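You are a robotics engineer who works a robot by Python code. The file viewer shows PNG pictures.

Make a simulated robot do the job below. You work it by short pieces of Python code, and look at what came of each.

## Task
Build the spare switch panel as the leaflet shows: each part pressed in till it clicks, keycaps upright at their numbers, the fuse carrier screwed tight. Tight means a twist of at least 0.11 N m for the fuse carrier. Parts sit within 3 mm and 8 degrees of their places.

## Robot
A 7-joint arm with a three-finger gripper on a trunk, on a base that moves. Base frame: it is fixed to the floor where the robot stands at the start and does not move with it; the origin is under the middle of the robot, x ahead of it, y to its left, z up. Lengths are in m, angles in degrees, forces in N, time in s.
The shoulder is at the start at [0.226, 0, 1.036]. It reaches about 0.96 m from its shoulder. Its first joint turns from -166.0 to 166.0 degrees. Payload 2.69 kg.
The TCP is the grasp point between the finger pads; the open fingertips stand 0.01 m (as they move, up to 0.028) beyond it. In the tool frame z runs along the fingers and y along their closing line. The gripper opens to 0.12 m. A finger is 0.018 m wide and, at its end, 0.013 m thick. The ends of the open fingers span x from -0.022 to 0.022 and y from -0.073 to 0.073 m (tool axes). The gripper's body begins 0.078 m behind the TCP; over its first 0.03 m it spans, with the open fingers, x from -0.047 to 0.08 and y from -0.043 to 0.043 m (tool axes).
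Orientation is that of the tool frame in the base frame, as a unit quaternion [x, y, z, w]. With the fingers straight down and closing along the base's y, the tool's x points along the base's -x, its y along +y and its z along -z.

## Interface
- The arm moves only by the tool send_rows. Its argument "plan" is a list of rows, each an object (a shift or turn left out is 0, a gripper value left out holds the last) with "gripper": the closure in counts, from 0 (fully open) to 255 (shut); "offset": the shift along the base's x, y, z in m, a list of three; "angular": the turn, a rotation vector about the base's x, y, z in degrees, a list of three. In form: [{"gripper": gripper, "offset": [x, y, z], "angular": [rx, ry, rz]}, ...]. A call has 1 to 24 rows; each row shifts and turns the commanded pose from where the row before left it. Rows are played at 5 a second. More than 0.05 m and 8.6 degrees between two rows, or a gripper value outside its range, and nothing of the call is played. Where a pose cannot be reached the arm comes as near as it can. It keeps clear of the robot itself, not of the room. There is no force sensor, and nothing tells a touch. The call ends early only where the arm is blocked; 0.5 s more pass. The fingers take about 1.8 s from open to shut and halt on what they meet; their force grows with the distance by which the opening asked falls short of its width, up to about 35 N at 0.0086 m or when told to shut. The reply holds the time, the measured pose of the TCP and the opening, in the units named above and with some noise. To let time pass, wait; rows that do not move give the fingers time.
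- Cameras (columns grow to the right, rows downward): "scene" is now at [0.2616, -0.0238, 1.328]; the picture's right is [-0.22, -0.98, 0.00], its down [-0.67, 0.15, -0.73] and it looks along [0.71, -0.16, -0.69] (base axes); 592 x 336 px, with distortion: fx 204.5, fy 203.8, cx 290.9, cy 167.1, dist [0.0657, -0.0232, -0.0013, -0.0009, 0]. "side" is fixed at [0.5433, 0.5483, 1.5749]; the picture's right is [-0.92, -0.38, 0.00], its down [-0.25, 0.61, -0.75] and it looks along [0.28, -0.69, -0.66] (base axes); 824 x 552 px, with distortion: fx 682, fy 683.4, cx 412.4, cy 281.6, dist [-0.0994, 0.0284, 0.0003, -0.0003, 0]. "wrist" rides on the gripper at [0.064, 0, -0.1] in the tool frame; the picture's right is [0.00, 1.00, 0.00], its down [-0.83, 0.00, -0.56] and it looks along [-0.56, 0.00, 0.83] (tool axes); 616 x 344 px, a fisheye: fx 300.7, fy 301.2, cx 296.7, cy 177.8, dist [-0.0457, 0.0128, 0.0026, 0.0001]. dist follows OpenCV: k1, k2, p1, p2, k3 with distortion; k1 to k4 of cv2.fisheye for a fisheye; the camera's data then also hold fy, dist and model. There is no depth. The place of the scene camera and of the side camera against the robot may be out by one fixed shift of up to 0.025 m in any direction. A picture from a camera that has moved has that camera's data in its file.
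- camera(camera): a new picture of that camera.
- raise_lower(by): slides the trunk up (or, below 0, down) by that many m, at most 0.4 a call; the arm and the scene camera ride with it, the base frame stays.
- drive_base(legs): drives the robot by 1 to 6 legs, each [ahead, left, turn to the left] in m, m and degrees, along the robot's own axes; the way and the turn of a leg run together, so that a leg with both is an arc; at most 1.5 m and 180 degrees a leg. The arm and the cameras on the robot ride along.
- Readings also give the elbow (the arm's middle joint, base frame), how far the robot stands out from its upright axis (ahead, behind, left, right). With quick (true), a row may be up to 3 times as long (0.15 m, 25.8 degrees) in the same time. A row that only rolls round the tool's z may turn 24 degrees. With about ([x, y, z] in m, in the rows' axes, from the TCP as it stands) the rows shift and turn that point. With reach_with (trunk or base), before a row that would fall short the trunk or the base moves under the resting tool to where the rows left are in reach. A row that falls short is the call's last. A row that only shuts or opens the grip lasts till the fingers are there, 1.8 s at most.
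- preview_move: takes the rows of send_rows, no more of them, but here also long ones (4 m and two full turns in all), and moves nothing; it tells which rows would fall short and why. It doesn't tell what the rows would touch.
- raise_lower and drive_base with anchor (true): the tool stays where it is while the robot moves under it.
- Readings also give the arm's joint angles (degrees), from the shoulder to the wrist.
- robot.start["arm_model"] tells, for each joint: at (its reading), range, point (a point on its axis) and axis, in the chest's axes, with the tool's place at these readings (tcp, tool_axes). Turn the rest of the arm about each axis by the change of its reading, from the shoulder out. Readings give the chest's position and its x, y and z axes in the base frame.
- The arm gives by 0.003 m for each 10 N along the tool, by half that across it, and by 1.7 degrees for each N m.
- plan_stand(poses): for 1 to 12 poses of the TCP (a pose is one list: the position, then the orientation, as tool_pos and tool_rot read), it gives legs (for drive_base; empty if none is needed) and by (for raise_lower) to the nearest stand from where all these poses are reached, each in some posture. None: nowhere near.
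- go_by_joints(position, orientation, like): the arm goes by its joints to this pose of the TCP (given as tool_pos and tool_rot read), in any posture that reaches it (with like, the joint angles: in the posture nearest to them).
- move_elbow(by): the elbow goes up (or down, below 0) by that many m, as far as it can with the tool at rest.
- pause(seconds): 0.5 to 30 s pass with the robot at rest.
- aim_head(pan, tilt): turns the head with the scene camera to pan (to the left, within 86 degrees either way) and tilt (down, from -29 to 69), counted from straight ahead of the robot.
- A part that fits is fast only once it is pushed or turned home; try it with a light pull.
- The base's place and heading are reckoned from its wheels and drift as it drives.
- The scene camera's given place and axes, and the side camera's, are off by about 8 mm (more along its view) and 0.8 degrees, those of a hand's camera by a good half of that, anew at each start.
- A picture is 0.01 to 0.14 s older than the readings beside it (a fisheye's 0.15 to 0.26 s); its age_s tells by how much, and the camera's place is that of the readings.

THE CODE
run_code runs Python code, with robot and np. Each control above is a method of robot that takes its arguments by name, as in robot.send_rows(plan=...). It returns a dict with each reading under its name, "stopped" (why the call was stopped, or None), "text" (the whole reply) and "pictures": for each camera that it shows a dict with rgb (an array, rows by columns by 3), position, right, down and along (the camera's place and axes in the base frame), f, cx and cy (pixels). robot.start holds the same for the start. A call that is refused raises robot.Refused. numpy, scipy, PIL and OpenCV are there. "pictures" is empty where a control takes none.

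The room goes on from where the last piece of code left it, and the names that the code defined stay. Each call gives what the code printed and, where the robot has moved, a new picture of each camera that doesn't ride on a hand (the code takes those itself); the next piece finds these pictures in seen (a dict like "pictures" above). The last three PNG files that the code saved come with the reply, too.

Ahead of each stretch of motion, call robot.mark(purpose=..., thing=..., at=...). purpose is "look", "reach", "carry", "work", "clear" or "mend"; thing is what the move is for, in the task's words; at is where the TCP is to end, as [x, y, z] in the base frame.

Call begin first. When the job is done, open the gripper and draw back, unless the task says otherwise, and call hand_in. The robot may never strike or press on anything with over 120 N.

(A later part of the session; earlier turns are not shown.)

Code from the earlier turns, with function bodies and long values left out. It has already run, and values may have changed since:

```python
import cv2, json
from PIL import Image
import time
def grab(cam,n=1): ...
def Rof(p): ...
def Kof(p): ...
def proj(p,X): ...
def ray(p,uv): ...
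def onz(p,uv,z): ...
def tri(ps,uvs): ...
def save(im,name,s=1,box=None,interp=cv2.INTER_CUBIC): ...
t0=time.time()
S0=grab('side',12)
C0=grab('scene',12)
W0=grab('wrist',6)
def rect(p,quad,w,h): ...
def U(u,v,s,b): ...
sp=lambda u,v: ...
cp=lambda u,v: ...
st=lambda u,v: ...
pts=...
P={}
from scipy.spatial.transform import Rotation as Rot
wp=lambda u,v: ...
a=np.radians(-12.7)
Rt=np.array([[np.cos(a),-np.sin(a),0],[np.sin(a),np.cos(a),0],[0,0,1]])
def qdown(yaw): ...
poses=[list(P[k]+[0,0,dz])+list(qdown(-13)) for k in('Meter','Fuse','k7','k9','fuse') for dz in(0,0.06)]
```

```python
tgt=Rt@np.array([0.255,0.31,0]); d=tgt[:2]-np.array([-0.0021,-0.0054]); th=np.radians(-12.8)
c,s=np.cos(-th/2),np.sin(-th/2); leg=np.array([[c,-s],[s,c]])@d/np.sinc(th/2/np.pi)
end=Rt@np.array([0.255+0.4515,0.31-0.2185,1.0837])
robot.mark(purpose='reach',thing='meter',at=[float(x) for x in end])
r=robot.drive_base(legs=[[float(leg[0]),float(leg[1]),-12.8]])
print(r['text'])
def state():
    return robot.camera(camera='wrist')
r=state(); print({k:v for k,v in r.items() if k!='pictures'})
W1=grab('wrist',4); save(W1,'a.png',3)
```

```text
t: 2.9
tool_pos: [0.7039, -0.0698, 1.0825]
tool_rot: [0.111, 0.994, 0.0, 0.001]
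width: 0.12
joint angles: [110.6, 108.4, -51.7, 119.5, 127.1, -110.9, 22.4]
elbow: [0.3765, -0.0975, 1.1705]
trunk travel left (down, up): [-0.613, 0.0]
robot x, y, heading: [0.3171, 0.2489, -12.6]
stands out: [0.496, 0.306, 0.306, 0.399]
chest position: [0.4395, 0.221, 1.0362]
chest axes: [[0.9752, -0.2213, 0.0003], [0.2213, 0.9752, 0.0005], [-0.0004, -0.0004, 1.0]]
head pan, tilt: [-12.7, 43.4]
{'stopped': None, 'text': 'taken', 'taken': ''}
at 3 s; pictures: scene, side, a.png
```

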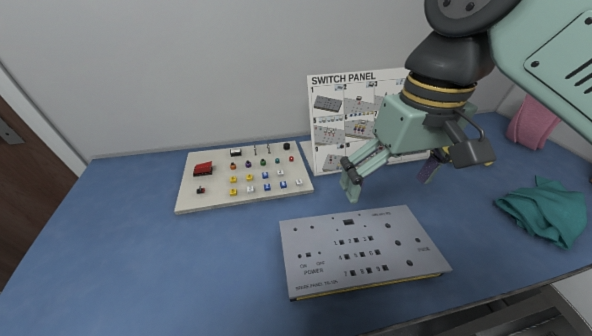

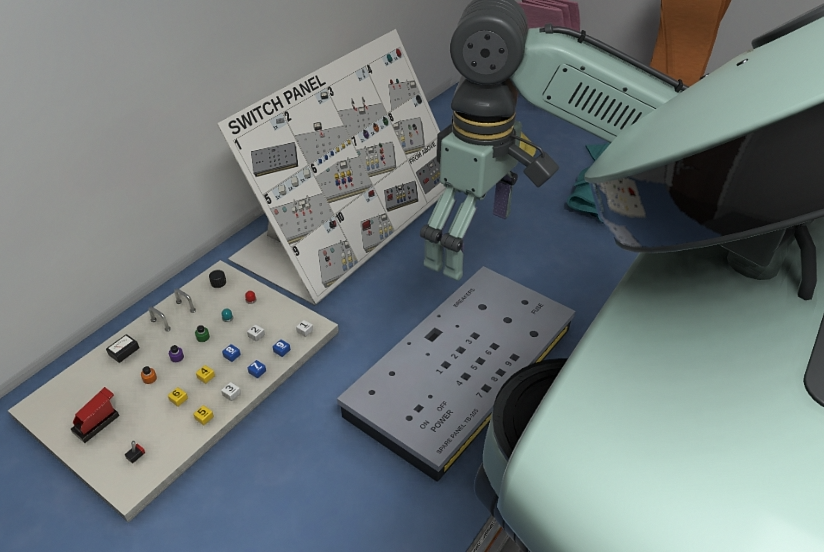

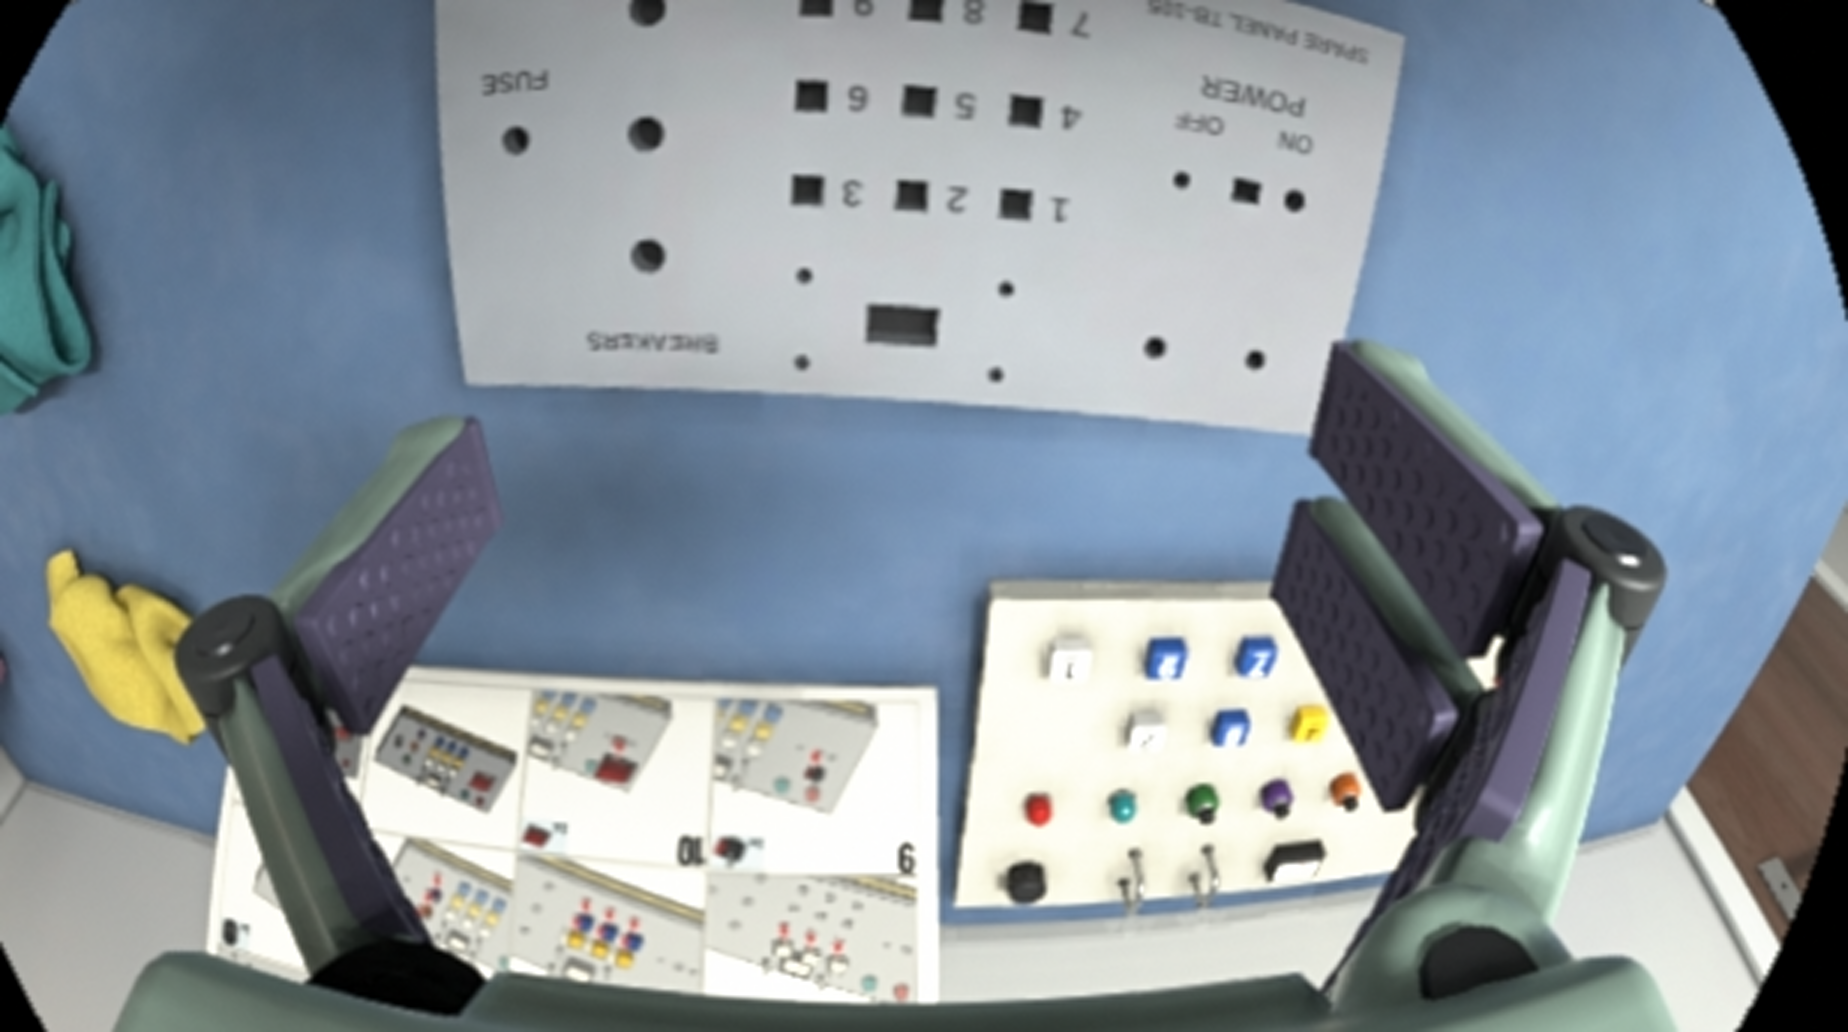

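```python
ps=[robot.camera(camera='wrist')['pictures']['wrist'] for _ in range(8)]
for p in ps: print(p['position'],p['along'],p['right'])
W1=grab('wrist',8); S1=grab('side',8); C1=grab('scene',8)
print(S1['position'],C1['position'])
def Rz(deg): return Rot.from_euler('z',deg,degrees=True).as_matrix()
def ortho(p,c,yaw,hw,hh,res=0.00025,interp=cv2.INTER_CUBIC):
    # picture: up = local +x (away), right = local -y
    us=(np.arange(int(2*hw/res))+.5)*res-hw; vs=(np.arange(int(2*hh/res))+.5)*res-hh
    Uu,Vv=np.meshgrid(us,vs); L=np.stack([-Vv,-Uu,0*Uu],-1)
    X=L@Rz(yaw).T+np.asarray(c); m=proj(p,X).astype(np.float32)
    return cv2.remap(p['rgb'].astype(np.float32),m[...,0],m[...,1],interp),X
pc=np.array([0.713,-0.057,0.888])
o,X=ortho(W1,pc,-15.6,0.19,0.1); save(o,'a.png')
o,X=ortho(S1,pc,-15.6,0.19,0.1); save(o,'b.png')
o,X=ortho(S1,[1.077,0.096,0.875],-12.5,0.21,0.15); save(o,'c.png')
```

```text
[ 0.6409 -0.0546  1.183 ] [ 0.5426 -0.1216 -0.8312] [ 0.2184  0.9759 -0.0003]
[ 0.6409 -0.0546  1.183 ] [ 0.5426 -0.1216 -0.8312] [ 0.2184  0.9759 -0.0003]
[ 0.6409 -0.0546  1.183 ] [ 0.5426 -0.1216 -0.8312] [ 0.2184  0.9759 -0.0003]
[ 0.6409 -0.0546  1.183 ] [ 0.5426 -0.1216 -0.8312] [ 0.2184  0.9759 -0.0003]
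[ 0.6409 -0.0546  1.183 ] [ 0.5426 -0.1216 -0.8312] [ 0.2184  0.9759 -0.0003]
[ 0.6409 -0.0546  1.183 ] [ 0.5426 -0.1216 -0.8312] [ 0.2184  0.9759 -0.0003]
[ 0.6409 -0.0546  1.183 ] [ 0.5426 -0.1216 -0.8312] [ 0.2184  0.9759 -0.0003]
[ 0.6409 -0.0546  1.183 ] [ 0.5426 -0.1216 -0.8312] [ 0.2184  0.9759 -0.0003]
[0.5433 0.5483 1.5749] [0.566  0.1669 1.3281]
at 3 s; pictures: a.png, b.png, c.png
```

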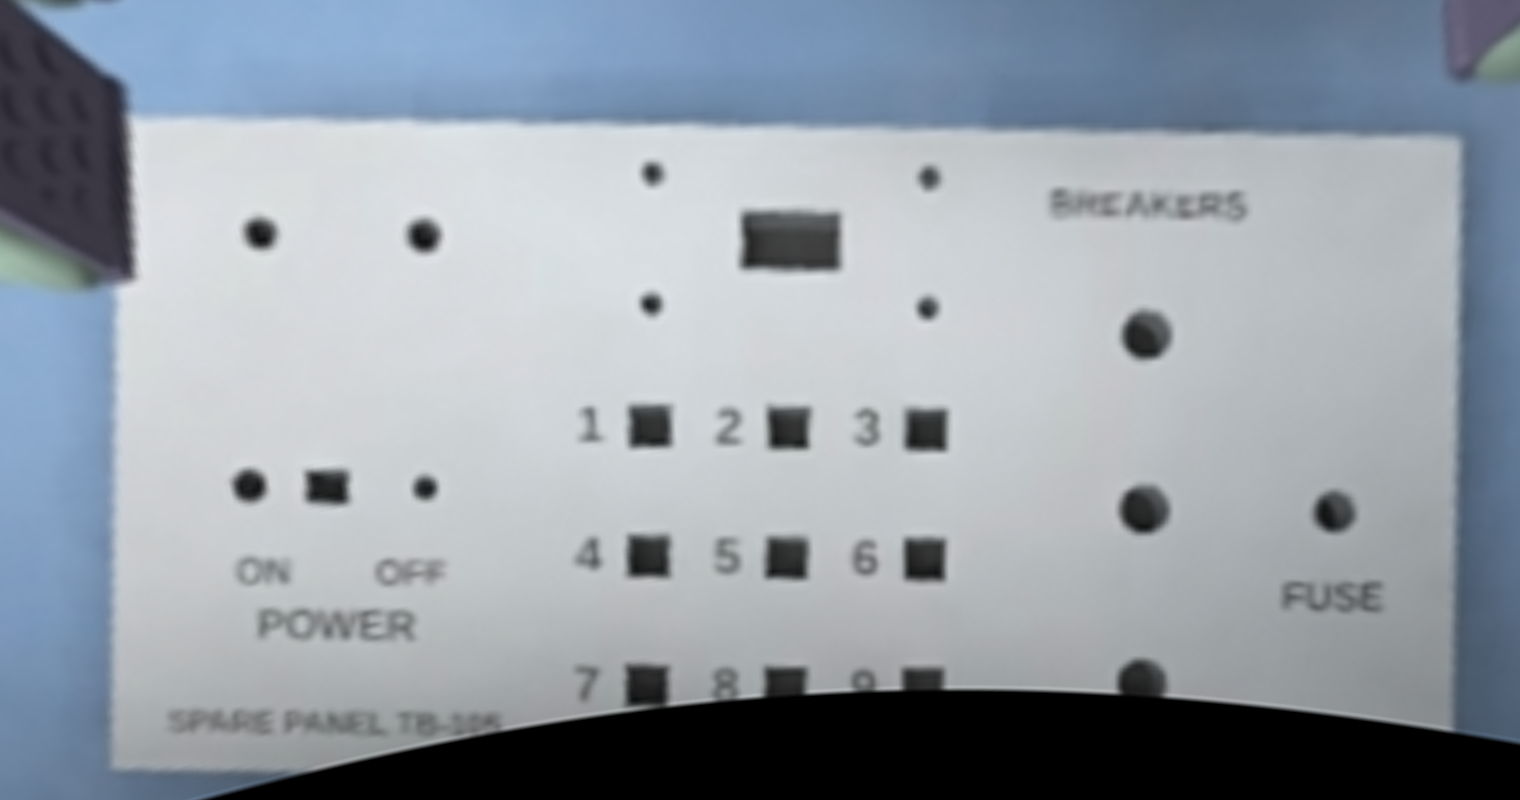

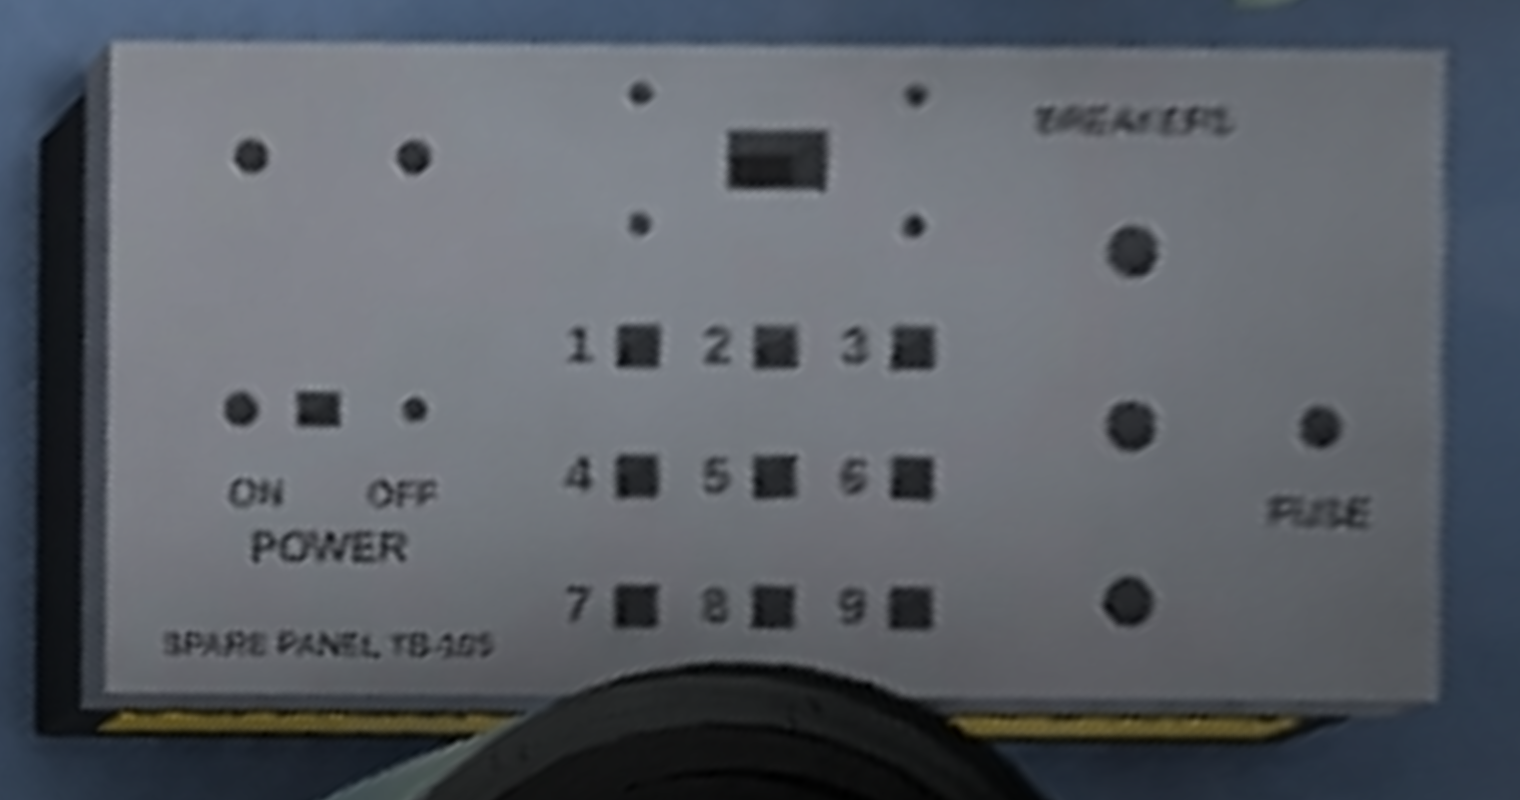

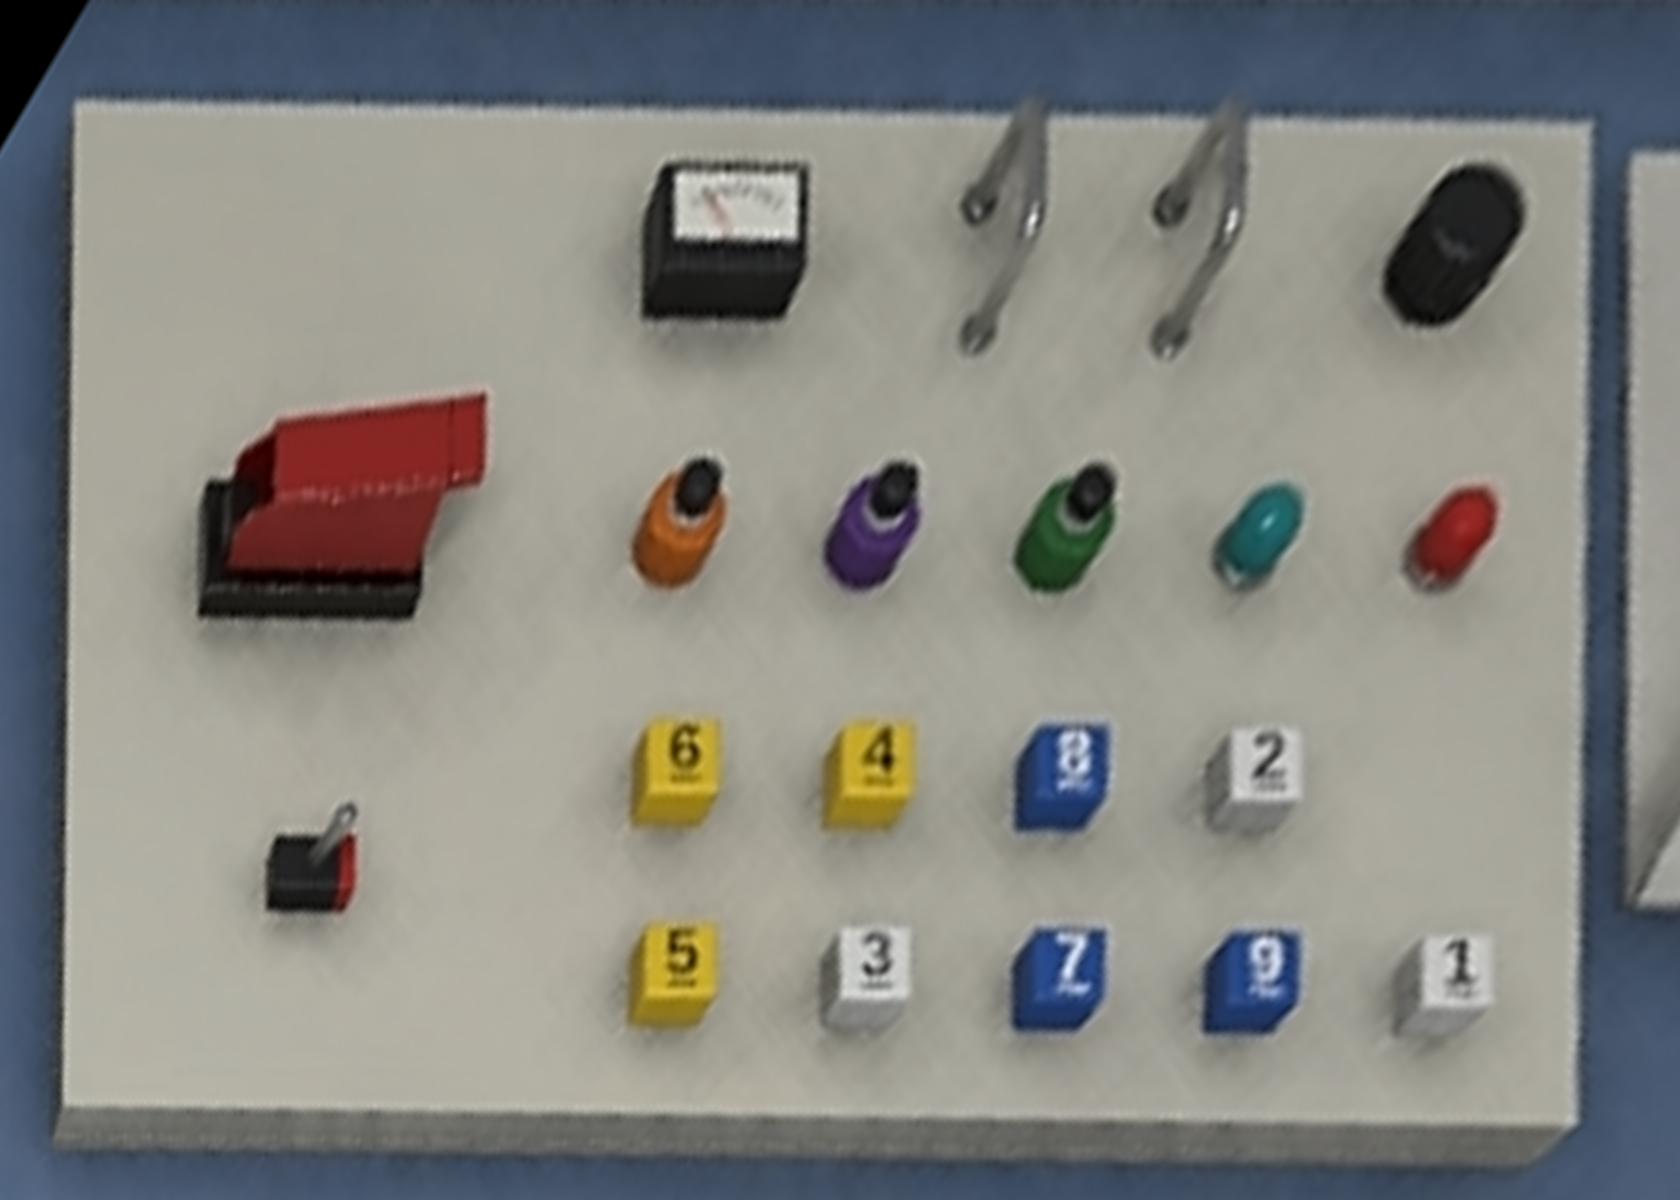

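```python
from scipy import ndimage as ndi
from scipy.optimize import least_squares
# rough layout (mm; a = away, b = left; origin key 2)
L0={'k1':(0,34.5),'k2':(0,0),'k3':(0,-34.5),'k4':(-32.5,34.5),'k5':(-32.5,0),'k6':(-32.5,-34.5),'k7':(-65,34.5),'k8':(-65,0),'k9':(-65,-34.5),
'meter':(47,0),'rLb':(63,34.5),'rLf':(30.5,34.5),'rRb':(63,-34.5),'rRf':(30.5,-34.5),'red':(47,132),'teal':(47,91),'gL':(-16,134.5),'tog':(-16,115),'gR':(-16,91),
'green':(24.5,-89),'orange':(-19,-89),'purple':(-62.5,-89),'fuse':(-19,-136.5)}
HS={k:(5.3,5.3,'s') for k in L0 if k[0]=='k'}; HS.update(meter=(7.2,12.3,'s'),tog=(4.2,5.3,'s'))
for k in('rLb','rLf','rRb','rRf'):HS[k]=(2.8,2.8,'c')
for k in('red','teal','gL'):HS[k]=(4,4,'c')
for k in('green','orange','purple'):HS[k]=(6.2,6.2,'c')
HS['gR']=(3,3,'c');HS['fuse']=(5.2,5.2,'c')
def hole(p,c,yaw,k,marg=3.0,it=3,dbg=False):
    c=np.array(c,float); ha,hb,sh=HS[k]; res=0.0001
    for i in range(it):
        o,X=ortho(p,c,yaw,(hb+marg)/1e3,(ha+marg)/1e3,res,cv2.INTER_LINEAR); g=o.mean(2)
        b=np.r_[g[:3].ravel(),g[-3:].ravel(),g[:,:3].ravel(),g[:,-3:].ravel()]; bg=np.percentile(b,65)
        w=np.clip((0.82-g/bg)/0.16,0,1); lab,n=ndi.label(w>0.02)
        if n==0: return None
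        sz=ndi.sum(w,lab,range(1,n+1)); w=w*(lab==1+np.argmax(sz))
        c=(X*w[...,None]).sum((0,1))/w.sum()
    edge=max(w[0].max(),w[-1].max(),w[:,0].max(),w[:,-1].max())
    area=w.sum()*res*res*1e6; exp=4*ha*hb if sh=='s' else np.pi*ha*hb
    ok=edge<0.3 and 0.72<area/exp<1.45
    if dbg: print(k,area/exp,edge,w.sum(0).max()*.1,w.sum(1).max()*.1)
    return c if ok else None
def holes(p,org,yaw,Lay,keys=None,dbg=False,marg=3.0):
    out={}
    for k in (keys or Lay):
        c=org+Rz(yaw)@np.r_[np.array(Lay[k])/1e3,0]; uv=proj(p,c); h,w=p['rgb'].shape[:2]
        if not(8<uv[0]<w-8 and 7<uv[1]<h-7): continue
        c=hole(p,c,yaw,k,marg=marg,dbg=dbg)
        if c is not None: out[k]=proj(p,c)
    return out
def o2w(c,yaw,hw,hh,u,v,res=0.00025): return np.asarray(c)+Rz(yaw)@np.array([hh-(v+.5)*res,hw-(u+.5)*res,0])
oW=o2w(pc,-15.6,.19,.1,788,427); oS=o2w(pc,-15.6,.19,.1,776,346)
hW=holes(W1,oW,-16.3,L0,dbg=True); hS=holes(S0,oS,-16.0,L0)
for k in L0:
    print(k,(onz(W1,hW[k],.888)-oW)@Rz(-16.3)*1e3 if k in hW else None,(onz(S0,hS[k],.888)-oS)@Rz(-16.0)*1e3 if k in hS else None)
# tool-frame camera
def toolcam(p,pos,quat):
    R=Rot.from_quat(quat).as_matrix(); q=dict(p); q['position']=(p['position']-pos)@R
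    for k in('right','down','along'): q[k]=p[k]@R
    return q
T0=toolcam(W0,np.array(robot.start['tool_pos']),[0,1,0,0]); print(T0['position'],T0['along'],T0['right'])
im=cv2.resize(W1['rgb'],None,fx=3,fy=3,interpolation=cv2.INTER_CUBIC)
for x,y in[(-.009,-.06),(.009,-.06),(.022,.06),(.004,.06),(-.004,.06),(-.022,.06)]:
    uv=(proj(T0,[x,y,.01])+.5)*3-.5; cv2.circle(im,tuple(int(round(a)) for a in uv),3,(255,0,0),-1)
save(im,'a.png')
save(W1,'b.png',10,(50,125,190,260)); save(W1,'c.png',10,(410,100,540,280))
```

```text
k1 1.0486529 0.0 10.993793 11.248267
k2 1.0250158 0.0 10.959086 11.144885
k3 1.035899 0.0 10.949201 11.155433
k4 1.0584741 0.0 11.076972 11.264411
k5 1.0398035 0.0 11.067849 11.200081
k6 1.0429983 0.0 11.233248 10.853205
meter 1.0539433 0.0 15.235938 25.55125
rLb 1.0154641 0.0 5.8608565 5.509367
rLf 1.016912 0.0 5.6868234 5.6003976
rRb 0.9793476 0.0 5.8981314 5.3605766
rRf 0.9915371 0.0 5.7266173 5.4994483
red 1.1165745 0.0 8.1306715 8.596566
teal 1.1914003 0.0 8.729726 8.762582
gL 1.213692 0.0 8.656028 8.845406
tog 1.0752206 0.0 9.13654 11.396914
gR 1.1001579 0.0 6.297633 6.3508654
green 1.0309595 0.0 12.425415 12.700169
orange 1.0339656 0.0 12.21029 12.861328
fuse 1.0281359 0.0 10.550433 10.697482
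k1 [-0.2203 34.5909  0.    ] [-0.2638 34.4946  0.    ]
k2 [-0.2186 -0.0072  0.    ] [-0.3258  0.1637  0.    ]
k3 [ -0.3051 -34.3773   0.    ] [ -0.2783 -34.2052   0.    ]
k4 [-32.7361  34.5821   0.    ] [-32.7986  34.6243   0.    ]
k5 [-32.7999   0.0171   0.    ] [-32.6719   0.2573   0.    ]
k6 [-32.7083 -34.4503   0.    ] [-32.8278 -34.1807   0.    ]
k7 None [-65.2782  34.6671   0.    ]
k8 None [-65.2535   0.3244   0.    ]
k9 None [-65.3451 -34.0201   0.    ]
meter [46.5562 -0.0457  0.    ] [46.5771  0.0058  0.    ]
rLb [63.0286 34.6816  0.    ] [62.9473 34.3332  0.    ]
rLf [30.3296 34.6259  0.    ] [30.2956 34.3356  0.    ]
rRb [ 62.8298 -34.5071   0.    ] [ 62.9425 -34.4879   0.    ]
rRf [ 30.1756 -34.4643   0.    ] [ 30.2108 -34.2144   0.    ]
red [ 46.7926 132.5788   0.    ] [ 46.5703 131.5657   0.    ]
teal [46.7052 91.7452  0.    ] [46.6096 90.9432  0.    ]
gL [-16.3277 134.5138   0.    ] [-16.6527 133.671    0.    ]
tog [-16.3815 115.0433   0.    ] [-16.5201 114.3906   0.    ]
gR [-16.3043  90.5888   0.    ] [-16.4564  90.2572   0.    ]
green [ 24.0558 -89.1733   0.    ] [ 24.2578 -88.8867   0.    ]
orange [-19.5999 -89.1743   0.    ] [-19.3872 -88.748    0.    ]
purple None [-63.3009 -88.4834   0.    ]
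fuse [ -19.6281 -136.683     0.    ] [ -19.389  -136.1806    0.    ]
[ 0.0642 -0.0005 -0.0998] [-0.5567  0.0016  0.8307] [0.0043 1.     0.001 ]
at 3 s; pictures: a.png, b.png, c.png
```

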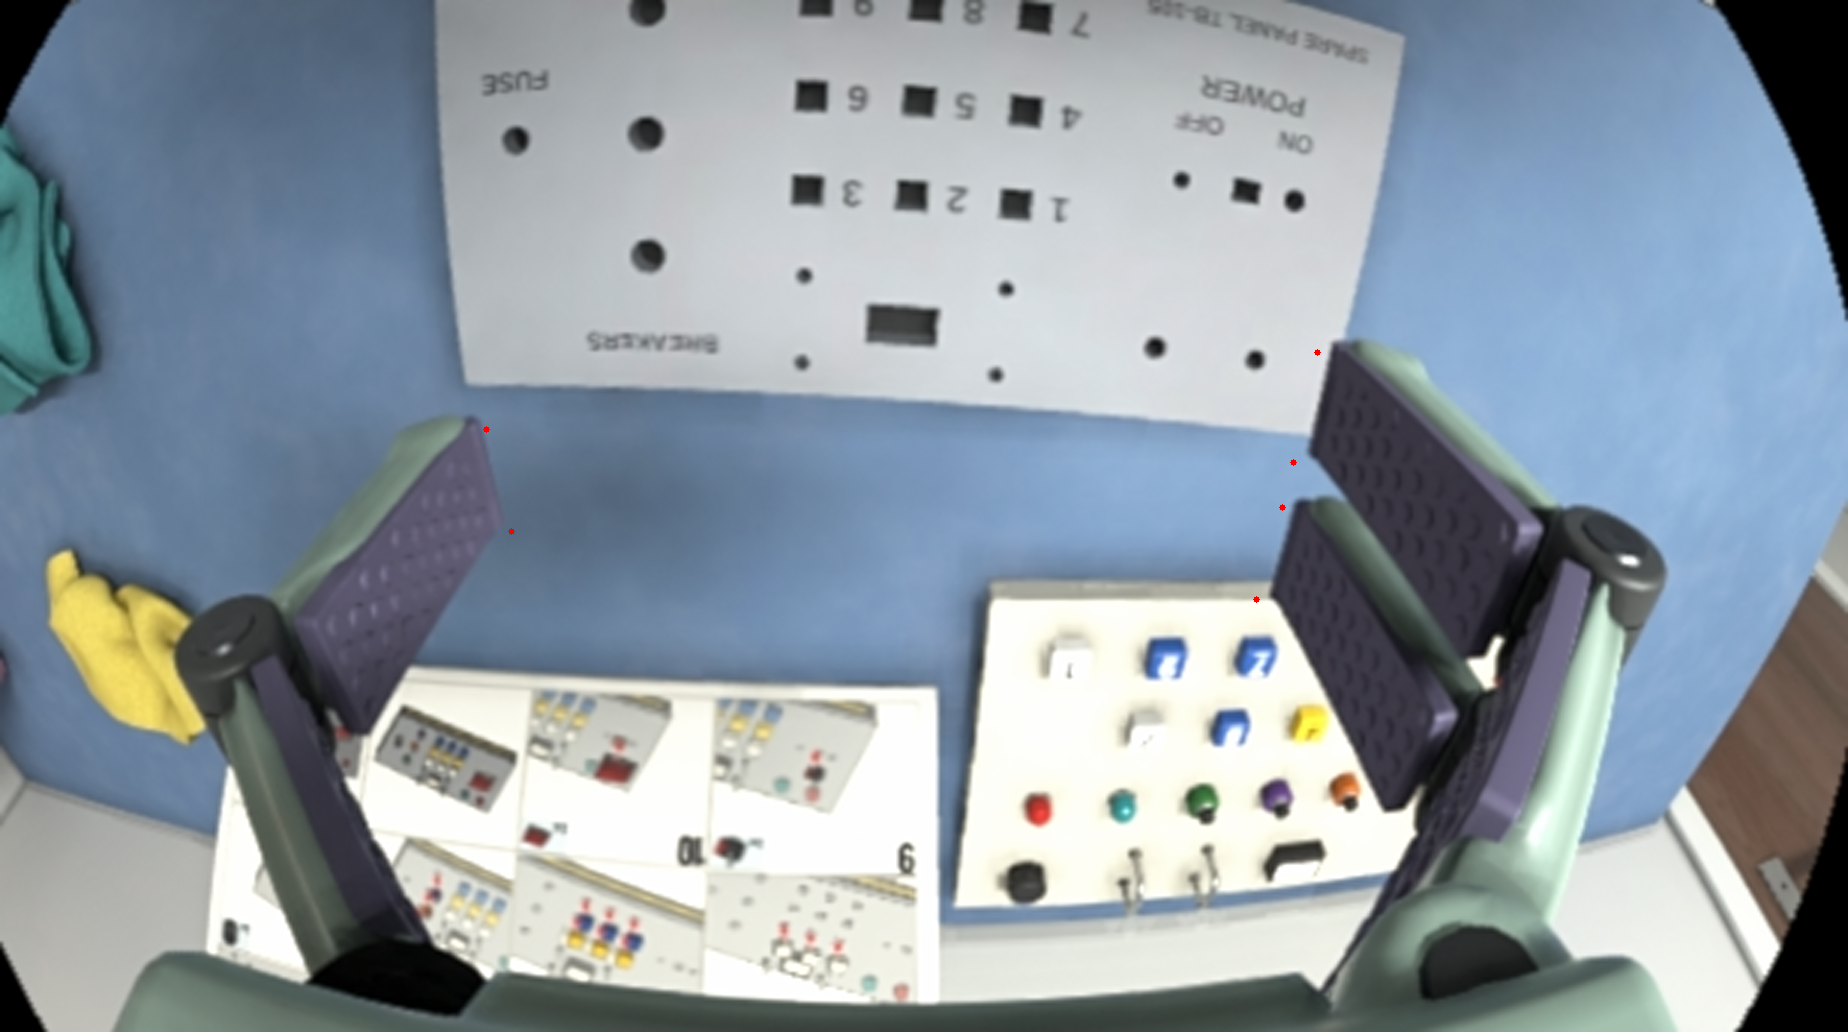

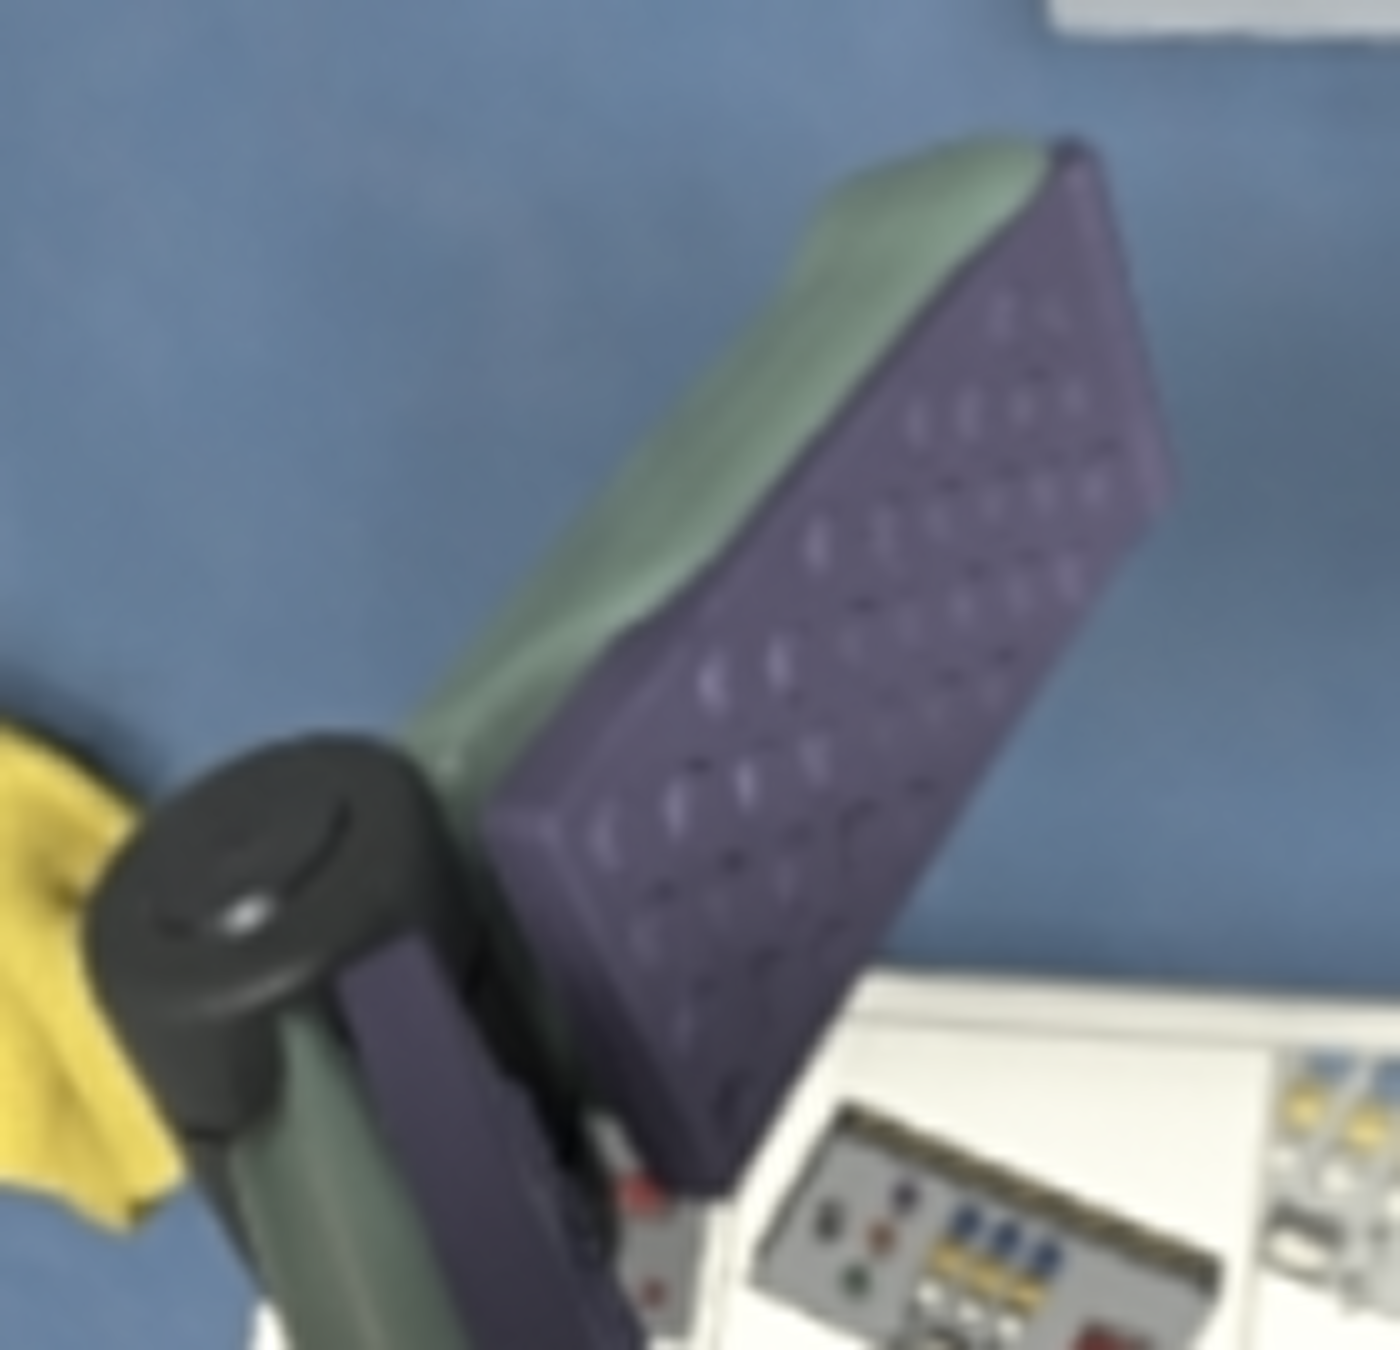

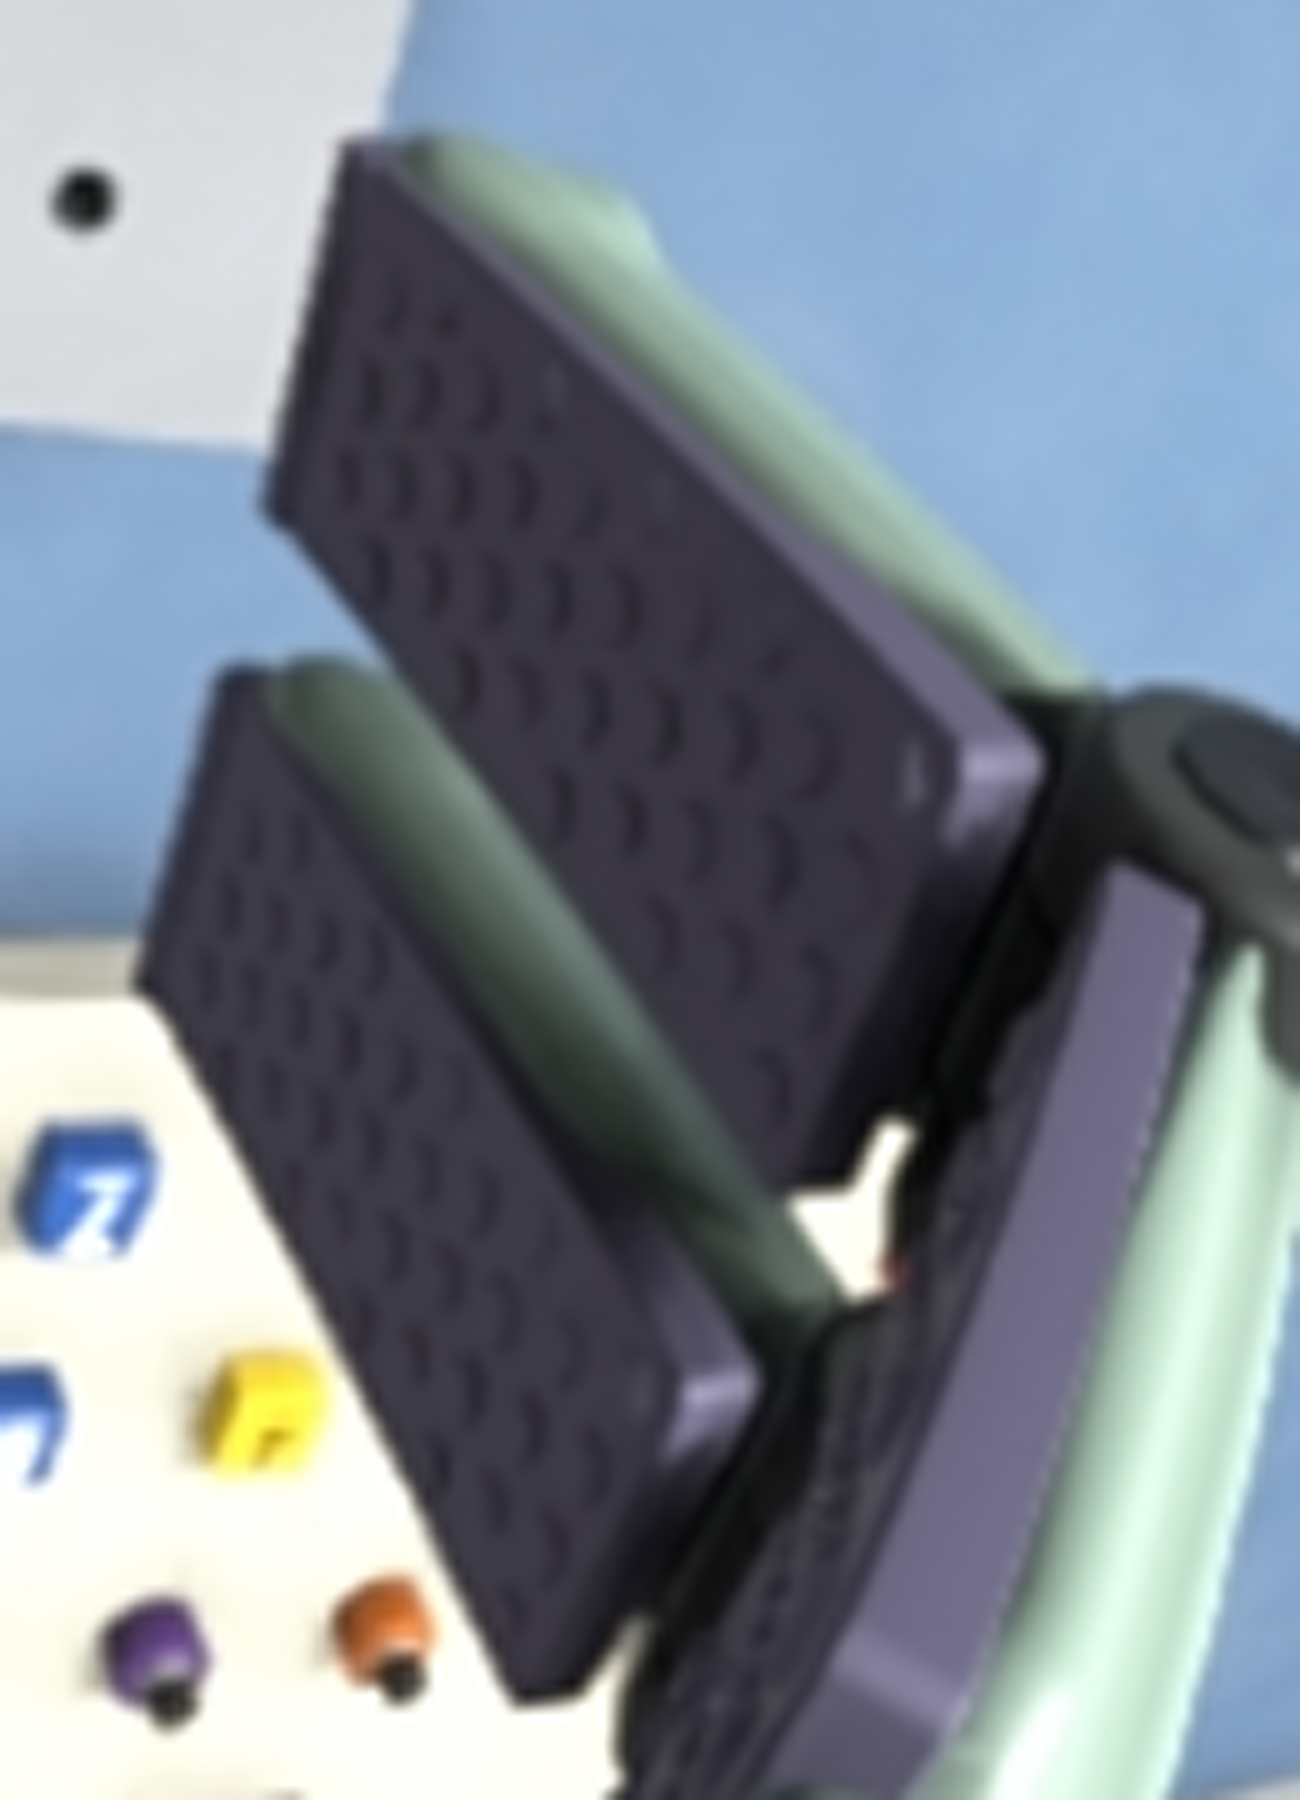

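```python
an=np.arcsin(0.5567)
Rn=np.array([[0,1,0],[-np.cos(an),0,-np.sin(an)],[-np.sin(an),0,np.cos(an)]]); tn=np.array([.064,0,-.1])
INTR={k:W1[k] for k in('f','fy','cx','cy','dist','model')}
def mkcam(pos,R,rgb=None,I=None):
    q=dict(I or INTR); q.update(position=np.array(pos,float),right=R[0],down=R[1],along=R[2],rgb=rgb); return q
def tcam(h,rgb=None): return mkcam(tn+h[:3],Rn@Rot.from_rotvec(h[3:6]).as_matrix().T,rgb)
padX=np.array([(.009,-.06,.01),(-.009,-.06,.01),(.022,.06,.01),(.004,.06,.01),(-.004,.06,.01),(-.022,.06,.01)])
padU=np.array([U(1098,140,10,(50,125)),U(1180,510,10,(50,125)),U(340,140,10,(410,100)),U(257,512,10,(410,100)),U(218,664,10,(410,100)),U(131,988,10,(410,100))])
f=lambda h:np.r_[((proj(tcam(h),padX)-padU)/.5).ravel(),h[:3]/.004,h[3:]/np.radians(.4)]
s=least_squares(f,np.zeros(6),x_scale=1e-3); HE=s.x; print(HE[:3]*1e3,np.degrees(HE[3:]),s.fun)
# commanded pose bookkeeping
CMD={'p':np.array([0.7039,-0.0698,1.0825]),'yaw':-12.72,'g':0}
def g_of(w): return int(round(np.clip(255*(1-w/0.12),0,255)))
def rows_to(wps,yaw=None,g=None,v=0.04,rad=0.03,gfrac=(0,0.6),nmin=1,wmax=7.5,yfrac=(0,1)):
    P_=[CMD['p']]+[np.array(w,float) for w in wps]; pts=[P_[0]]
    for i in range(1,len(P_)-1):
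        a,b,c=P_[i-1],P_[i],P_[i+1]; la,lc=np.linalg.norm(b-a),np.linalg.norm(c-b)
        r1=min(rad,la*.5);r2=min(rad,lc*.5); s_=b+(a-b)/la*r1; e=b+(c-b)/lc*r2
        for t in np.linspace(0,1,12): pts.append((1-t)**2*s_+2*t*(1-t)*b+t*t*e)
    pts.append(P_[-1]); pts=np.array(pts); s_=np.r_[0,np.cumsum(np.linalg.norm(np.diff(pts,axis=0),axis=1))]+np.arange(len(pts))*1e-12
    dy=0 if yaw is None else yaw-CMD['yaw']
    n=int(max(nmin,np.ceil(s_[-1]/v*1.35),np.ceil(abs(dy)/wmax*1.35/(yfrac[1]-yfrac[0])),1)); n=min(n,24)
    t=np.linspace(0,1,n+1); ease=lambda t:0.4*t+0.6*(3*t*t-2*t**3)
    Q=np.stack([np.interp(ease(t)*s_[-1],s_,pts[:,i]) for i in range(3)],1); Y=dy*ease(np.clip((t-yfrac[0])/(yfrac[1]-yfrac[0]),0,1))
    rows=[]
    for i in range(n):
        row={'offset':[round(float(x),6) for x in Q[i+1]-Q[i]],'angular':[0,0,round(float(Y[i+1]-Y[i]),4)]}
        row['gripper']=int(CMD['g'] if (g is None or t[i]<gfrac[0]) else g)
        rows.append(row)
    return rows
LOG=[]
def send(rows,**kw):
    global R_
    r=robot.send_rows(plan=rows,**kw); R_=r
    for w in rows:
        CMD['p']=CMD['p']+np.array(w.get('offset',[0,0,0])); CMD['yaw']+=w.get('angular',[0,0,0])[2]; CMD['g']=w.get('gripper',CMD['g'])
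    e=(np.array(r['tool_pos'])-CMD['p'])*1e3; R=Rot.from_quat(r['tool_rot']).as_matrix()
    yw=np.degrees(np.arctan2(-R[1,0],-R[0,0]))
    print(f"t={r['t']} cmd={CMD['p']} err={np.round(e,1)} yaw={yw:.2f}/{CMD['yaw']:.2f} tilt={np.round(np.degrees(R[:2,2]),2)} w={r['width']} stop={r['stopped']}")
    if r['stopped']: print(r['text'])
    LOG.append((dict(CMD),{k:v for k,v in r.items() if k not in('pictures',)}))
    return r
def go(wps,**kw): return send(rows_to(wps,**kw))
def mark(purpose,thing,at): robot.mark(purpose=purpose,thing=thing,at=[round(float(x),4) for x in at])
print(robot.preview_move(plan=rows_to([[0.99,0.10,1.02],[1.153,0.11,0.96],[1.153,0.11,0.895]],yaw=-13.6))['text'])
print(robot.preview_move(plan=rows_to([[0.99,0.10,1.02],[1.108,-0.067,0.96],[1.108,-0.067,0.895]],yaw=-13.6))['text'])
```

```text
[-3.116  -1.3492  2.6647] [-0.0479  0.2139 -0.2777] [-0.102   1.8751  0.1344 -1.7675  0.3429 -0.8503  0.0674  0.2425  0.0186  0.8247 -0.3772 -0.4367 -0.779  -0.3373  0.6662 -0.1198  0.5346 -0.6942]
every row is in reach
every row is in reach
at 3 s; pictures: scene, side
```

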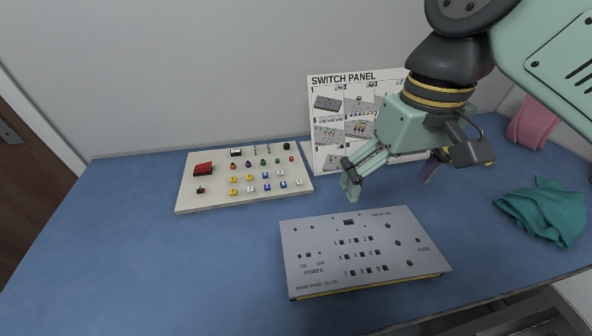

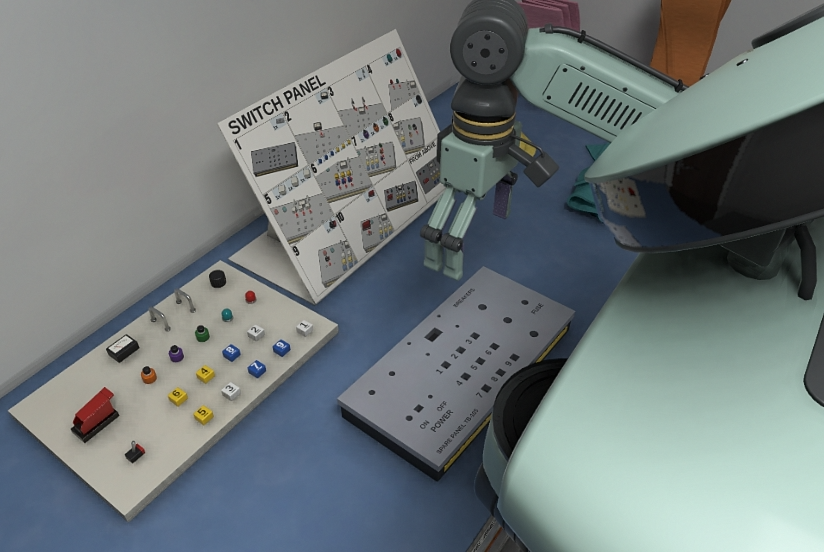

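```python
mark('reach','meter',[1.153,0.11,0.895])
r=go([[0.985,0.065,1.02]],yaw=-13.6); print(r['text']); print(r['pictures'].keys())
def shot(n=4):
    p=grab('wrist',n); p['cmd']=dict(CMD); p['read']=np.array(R_['tool_pos']); return p
W2=shot(); S2=grab('side',2)
print(W2['position'],W2['right'],W2['along'])
save(W2,'a.png',3)
```

```text
t=5.5 cmd=[0.985 0.065 1.02 ] err=[ 0.6  1.3 -0.6] yaw=-13.44/-13.60 tilt=[-0.03 -0.23] w=0.12 stop=None
t: 5.5
tool_pos: [0.9856, 0.0663, 1.0194]
tool_rot: [0.117, 0.993, -0.002, 0.0]
width: 0.12
joint angles: [58.7, 113.4, -76.1, 100.0, 115.6, -98.7, 46.8]
elbow: [0.6755, -0.0993, 1.185]
joints allow a turn about the tool's z of: [130.0, -220.0]
trunk travel left (down, up): [-0.613, 0.0]
robot x, y, heading: [0.3175, 0.2492, -12.6]
stands out: [0.745, 0.306, 0.306, 0.336]
chest position: [0.4391, 0.2214, 1.0357]
chest axes: [[0.9752, -0.2212, 0.0], [0.2212, 0.9752, 0.0], [0.0, 0.0, 1.0]]
head pan, tilt: [-12.7, 43.4]
dict_keys([])
[0.9225 0.082  1.12  ] [ 0.2308  0.973  -0.0056] [ 0.5393 -0.1328 -0.8316]
at 5 s; pictures: scene, side, a.png
```

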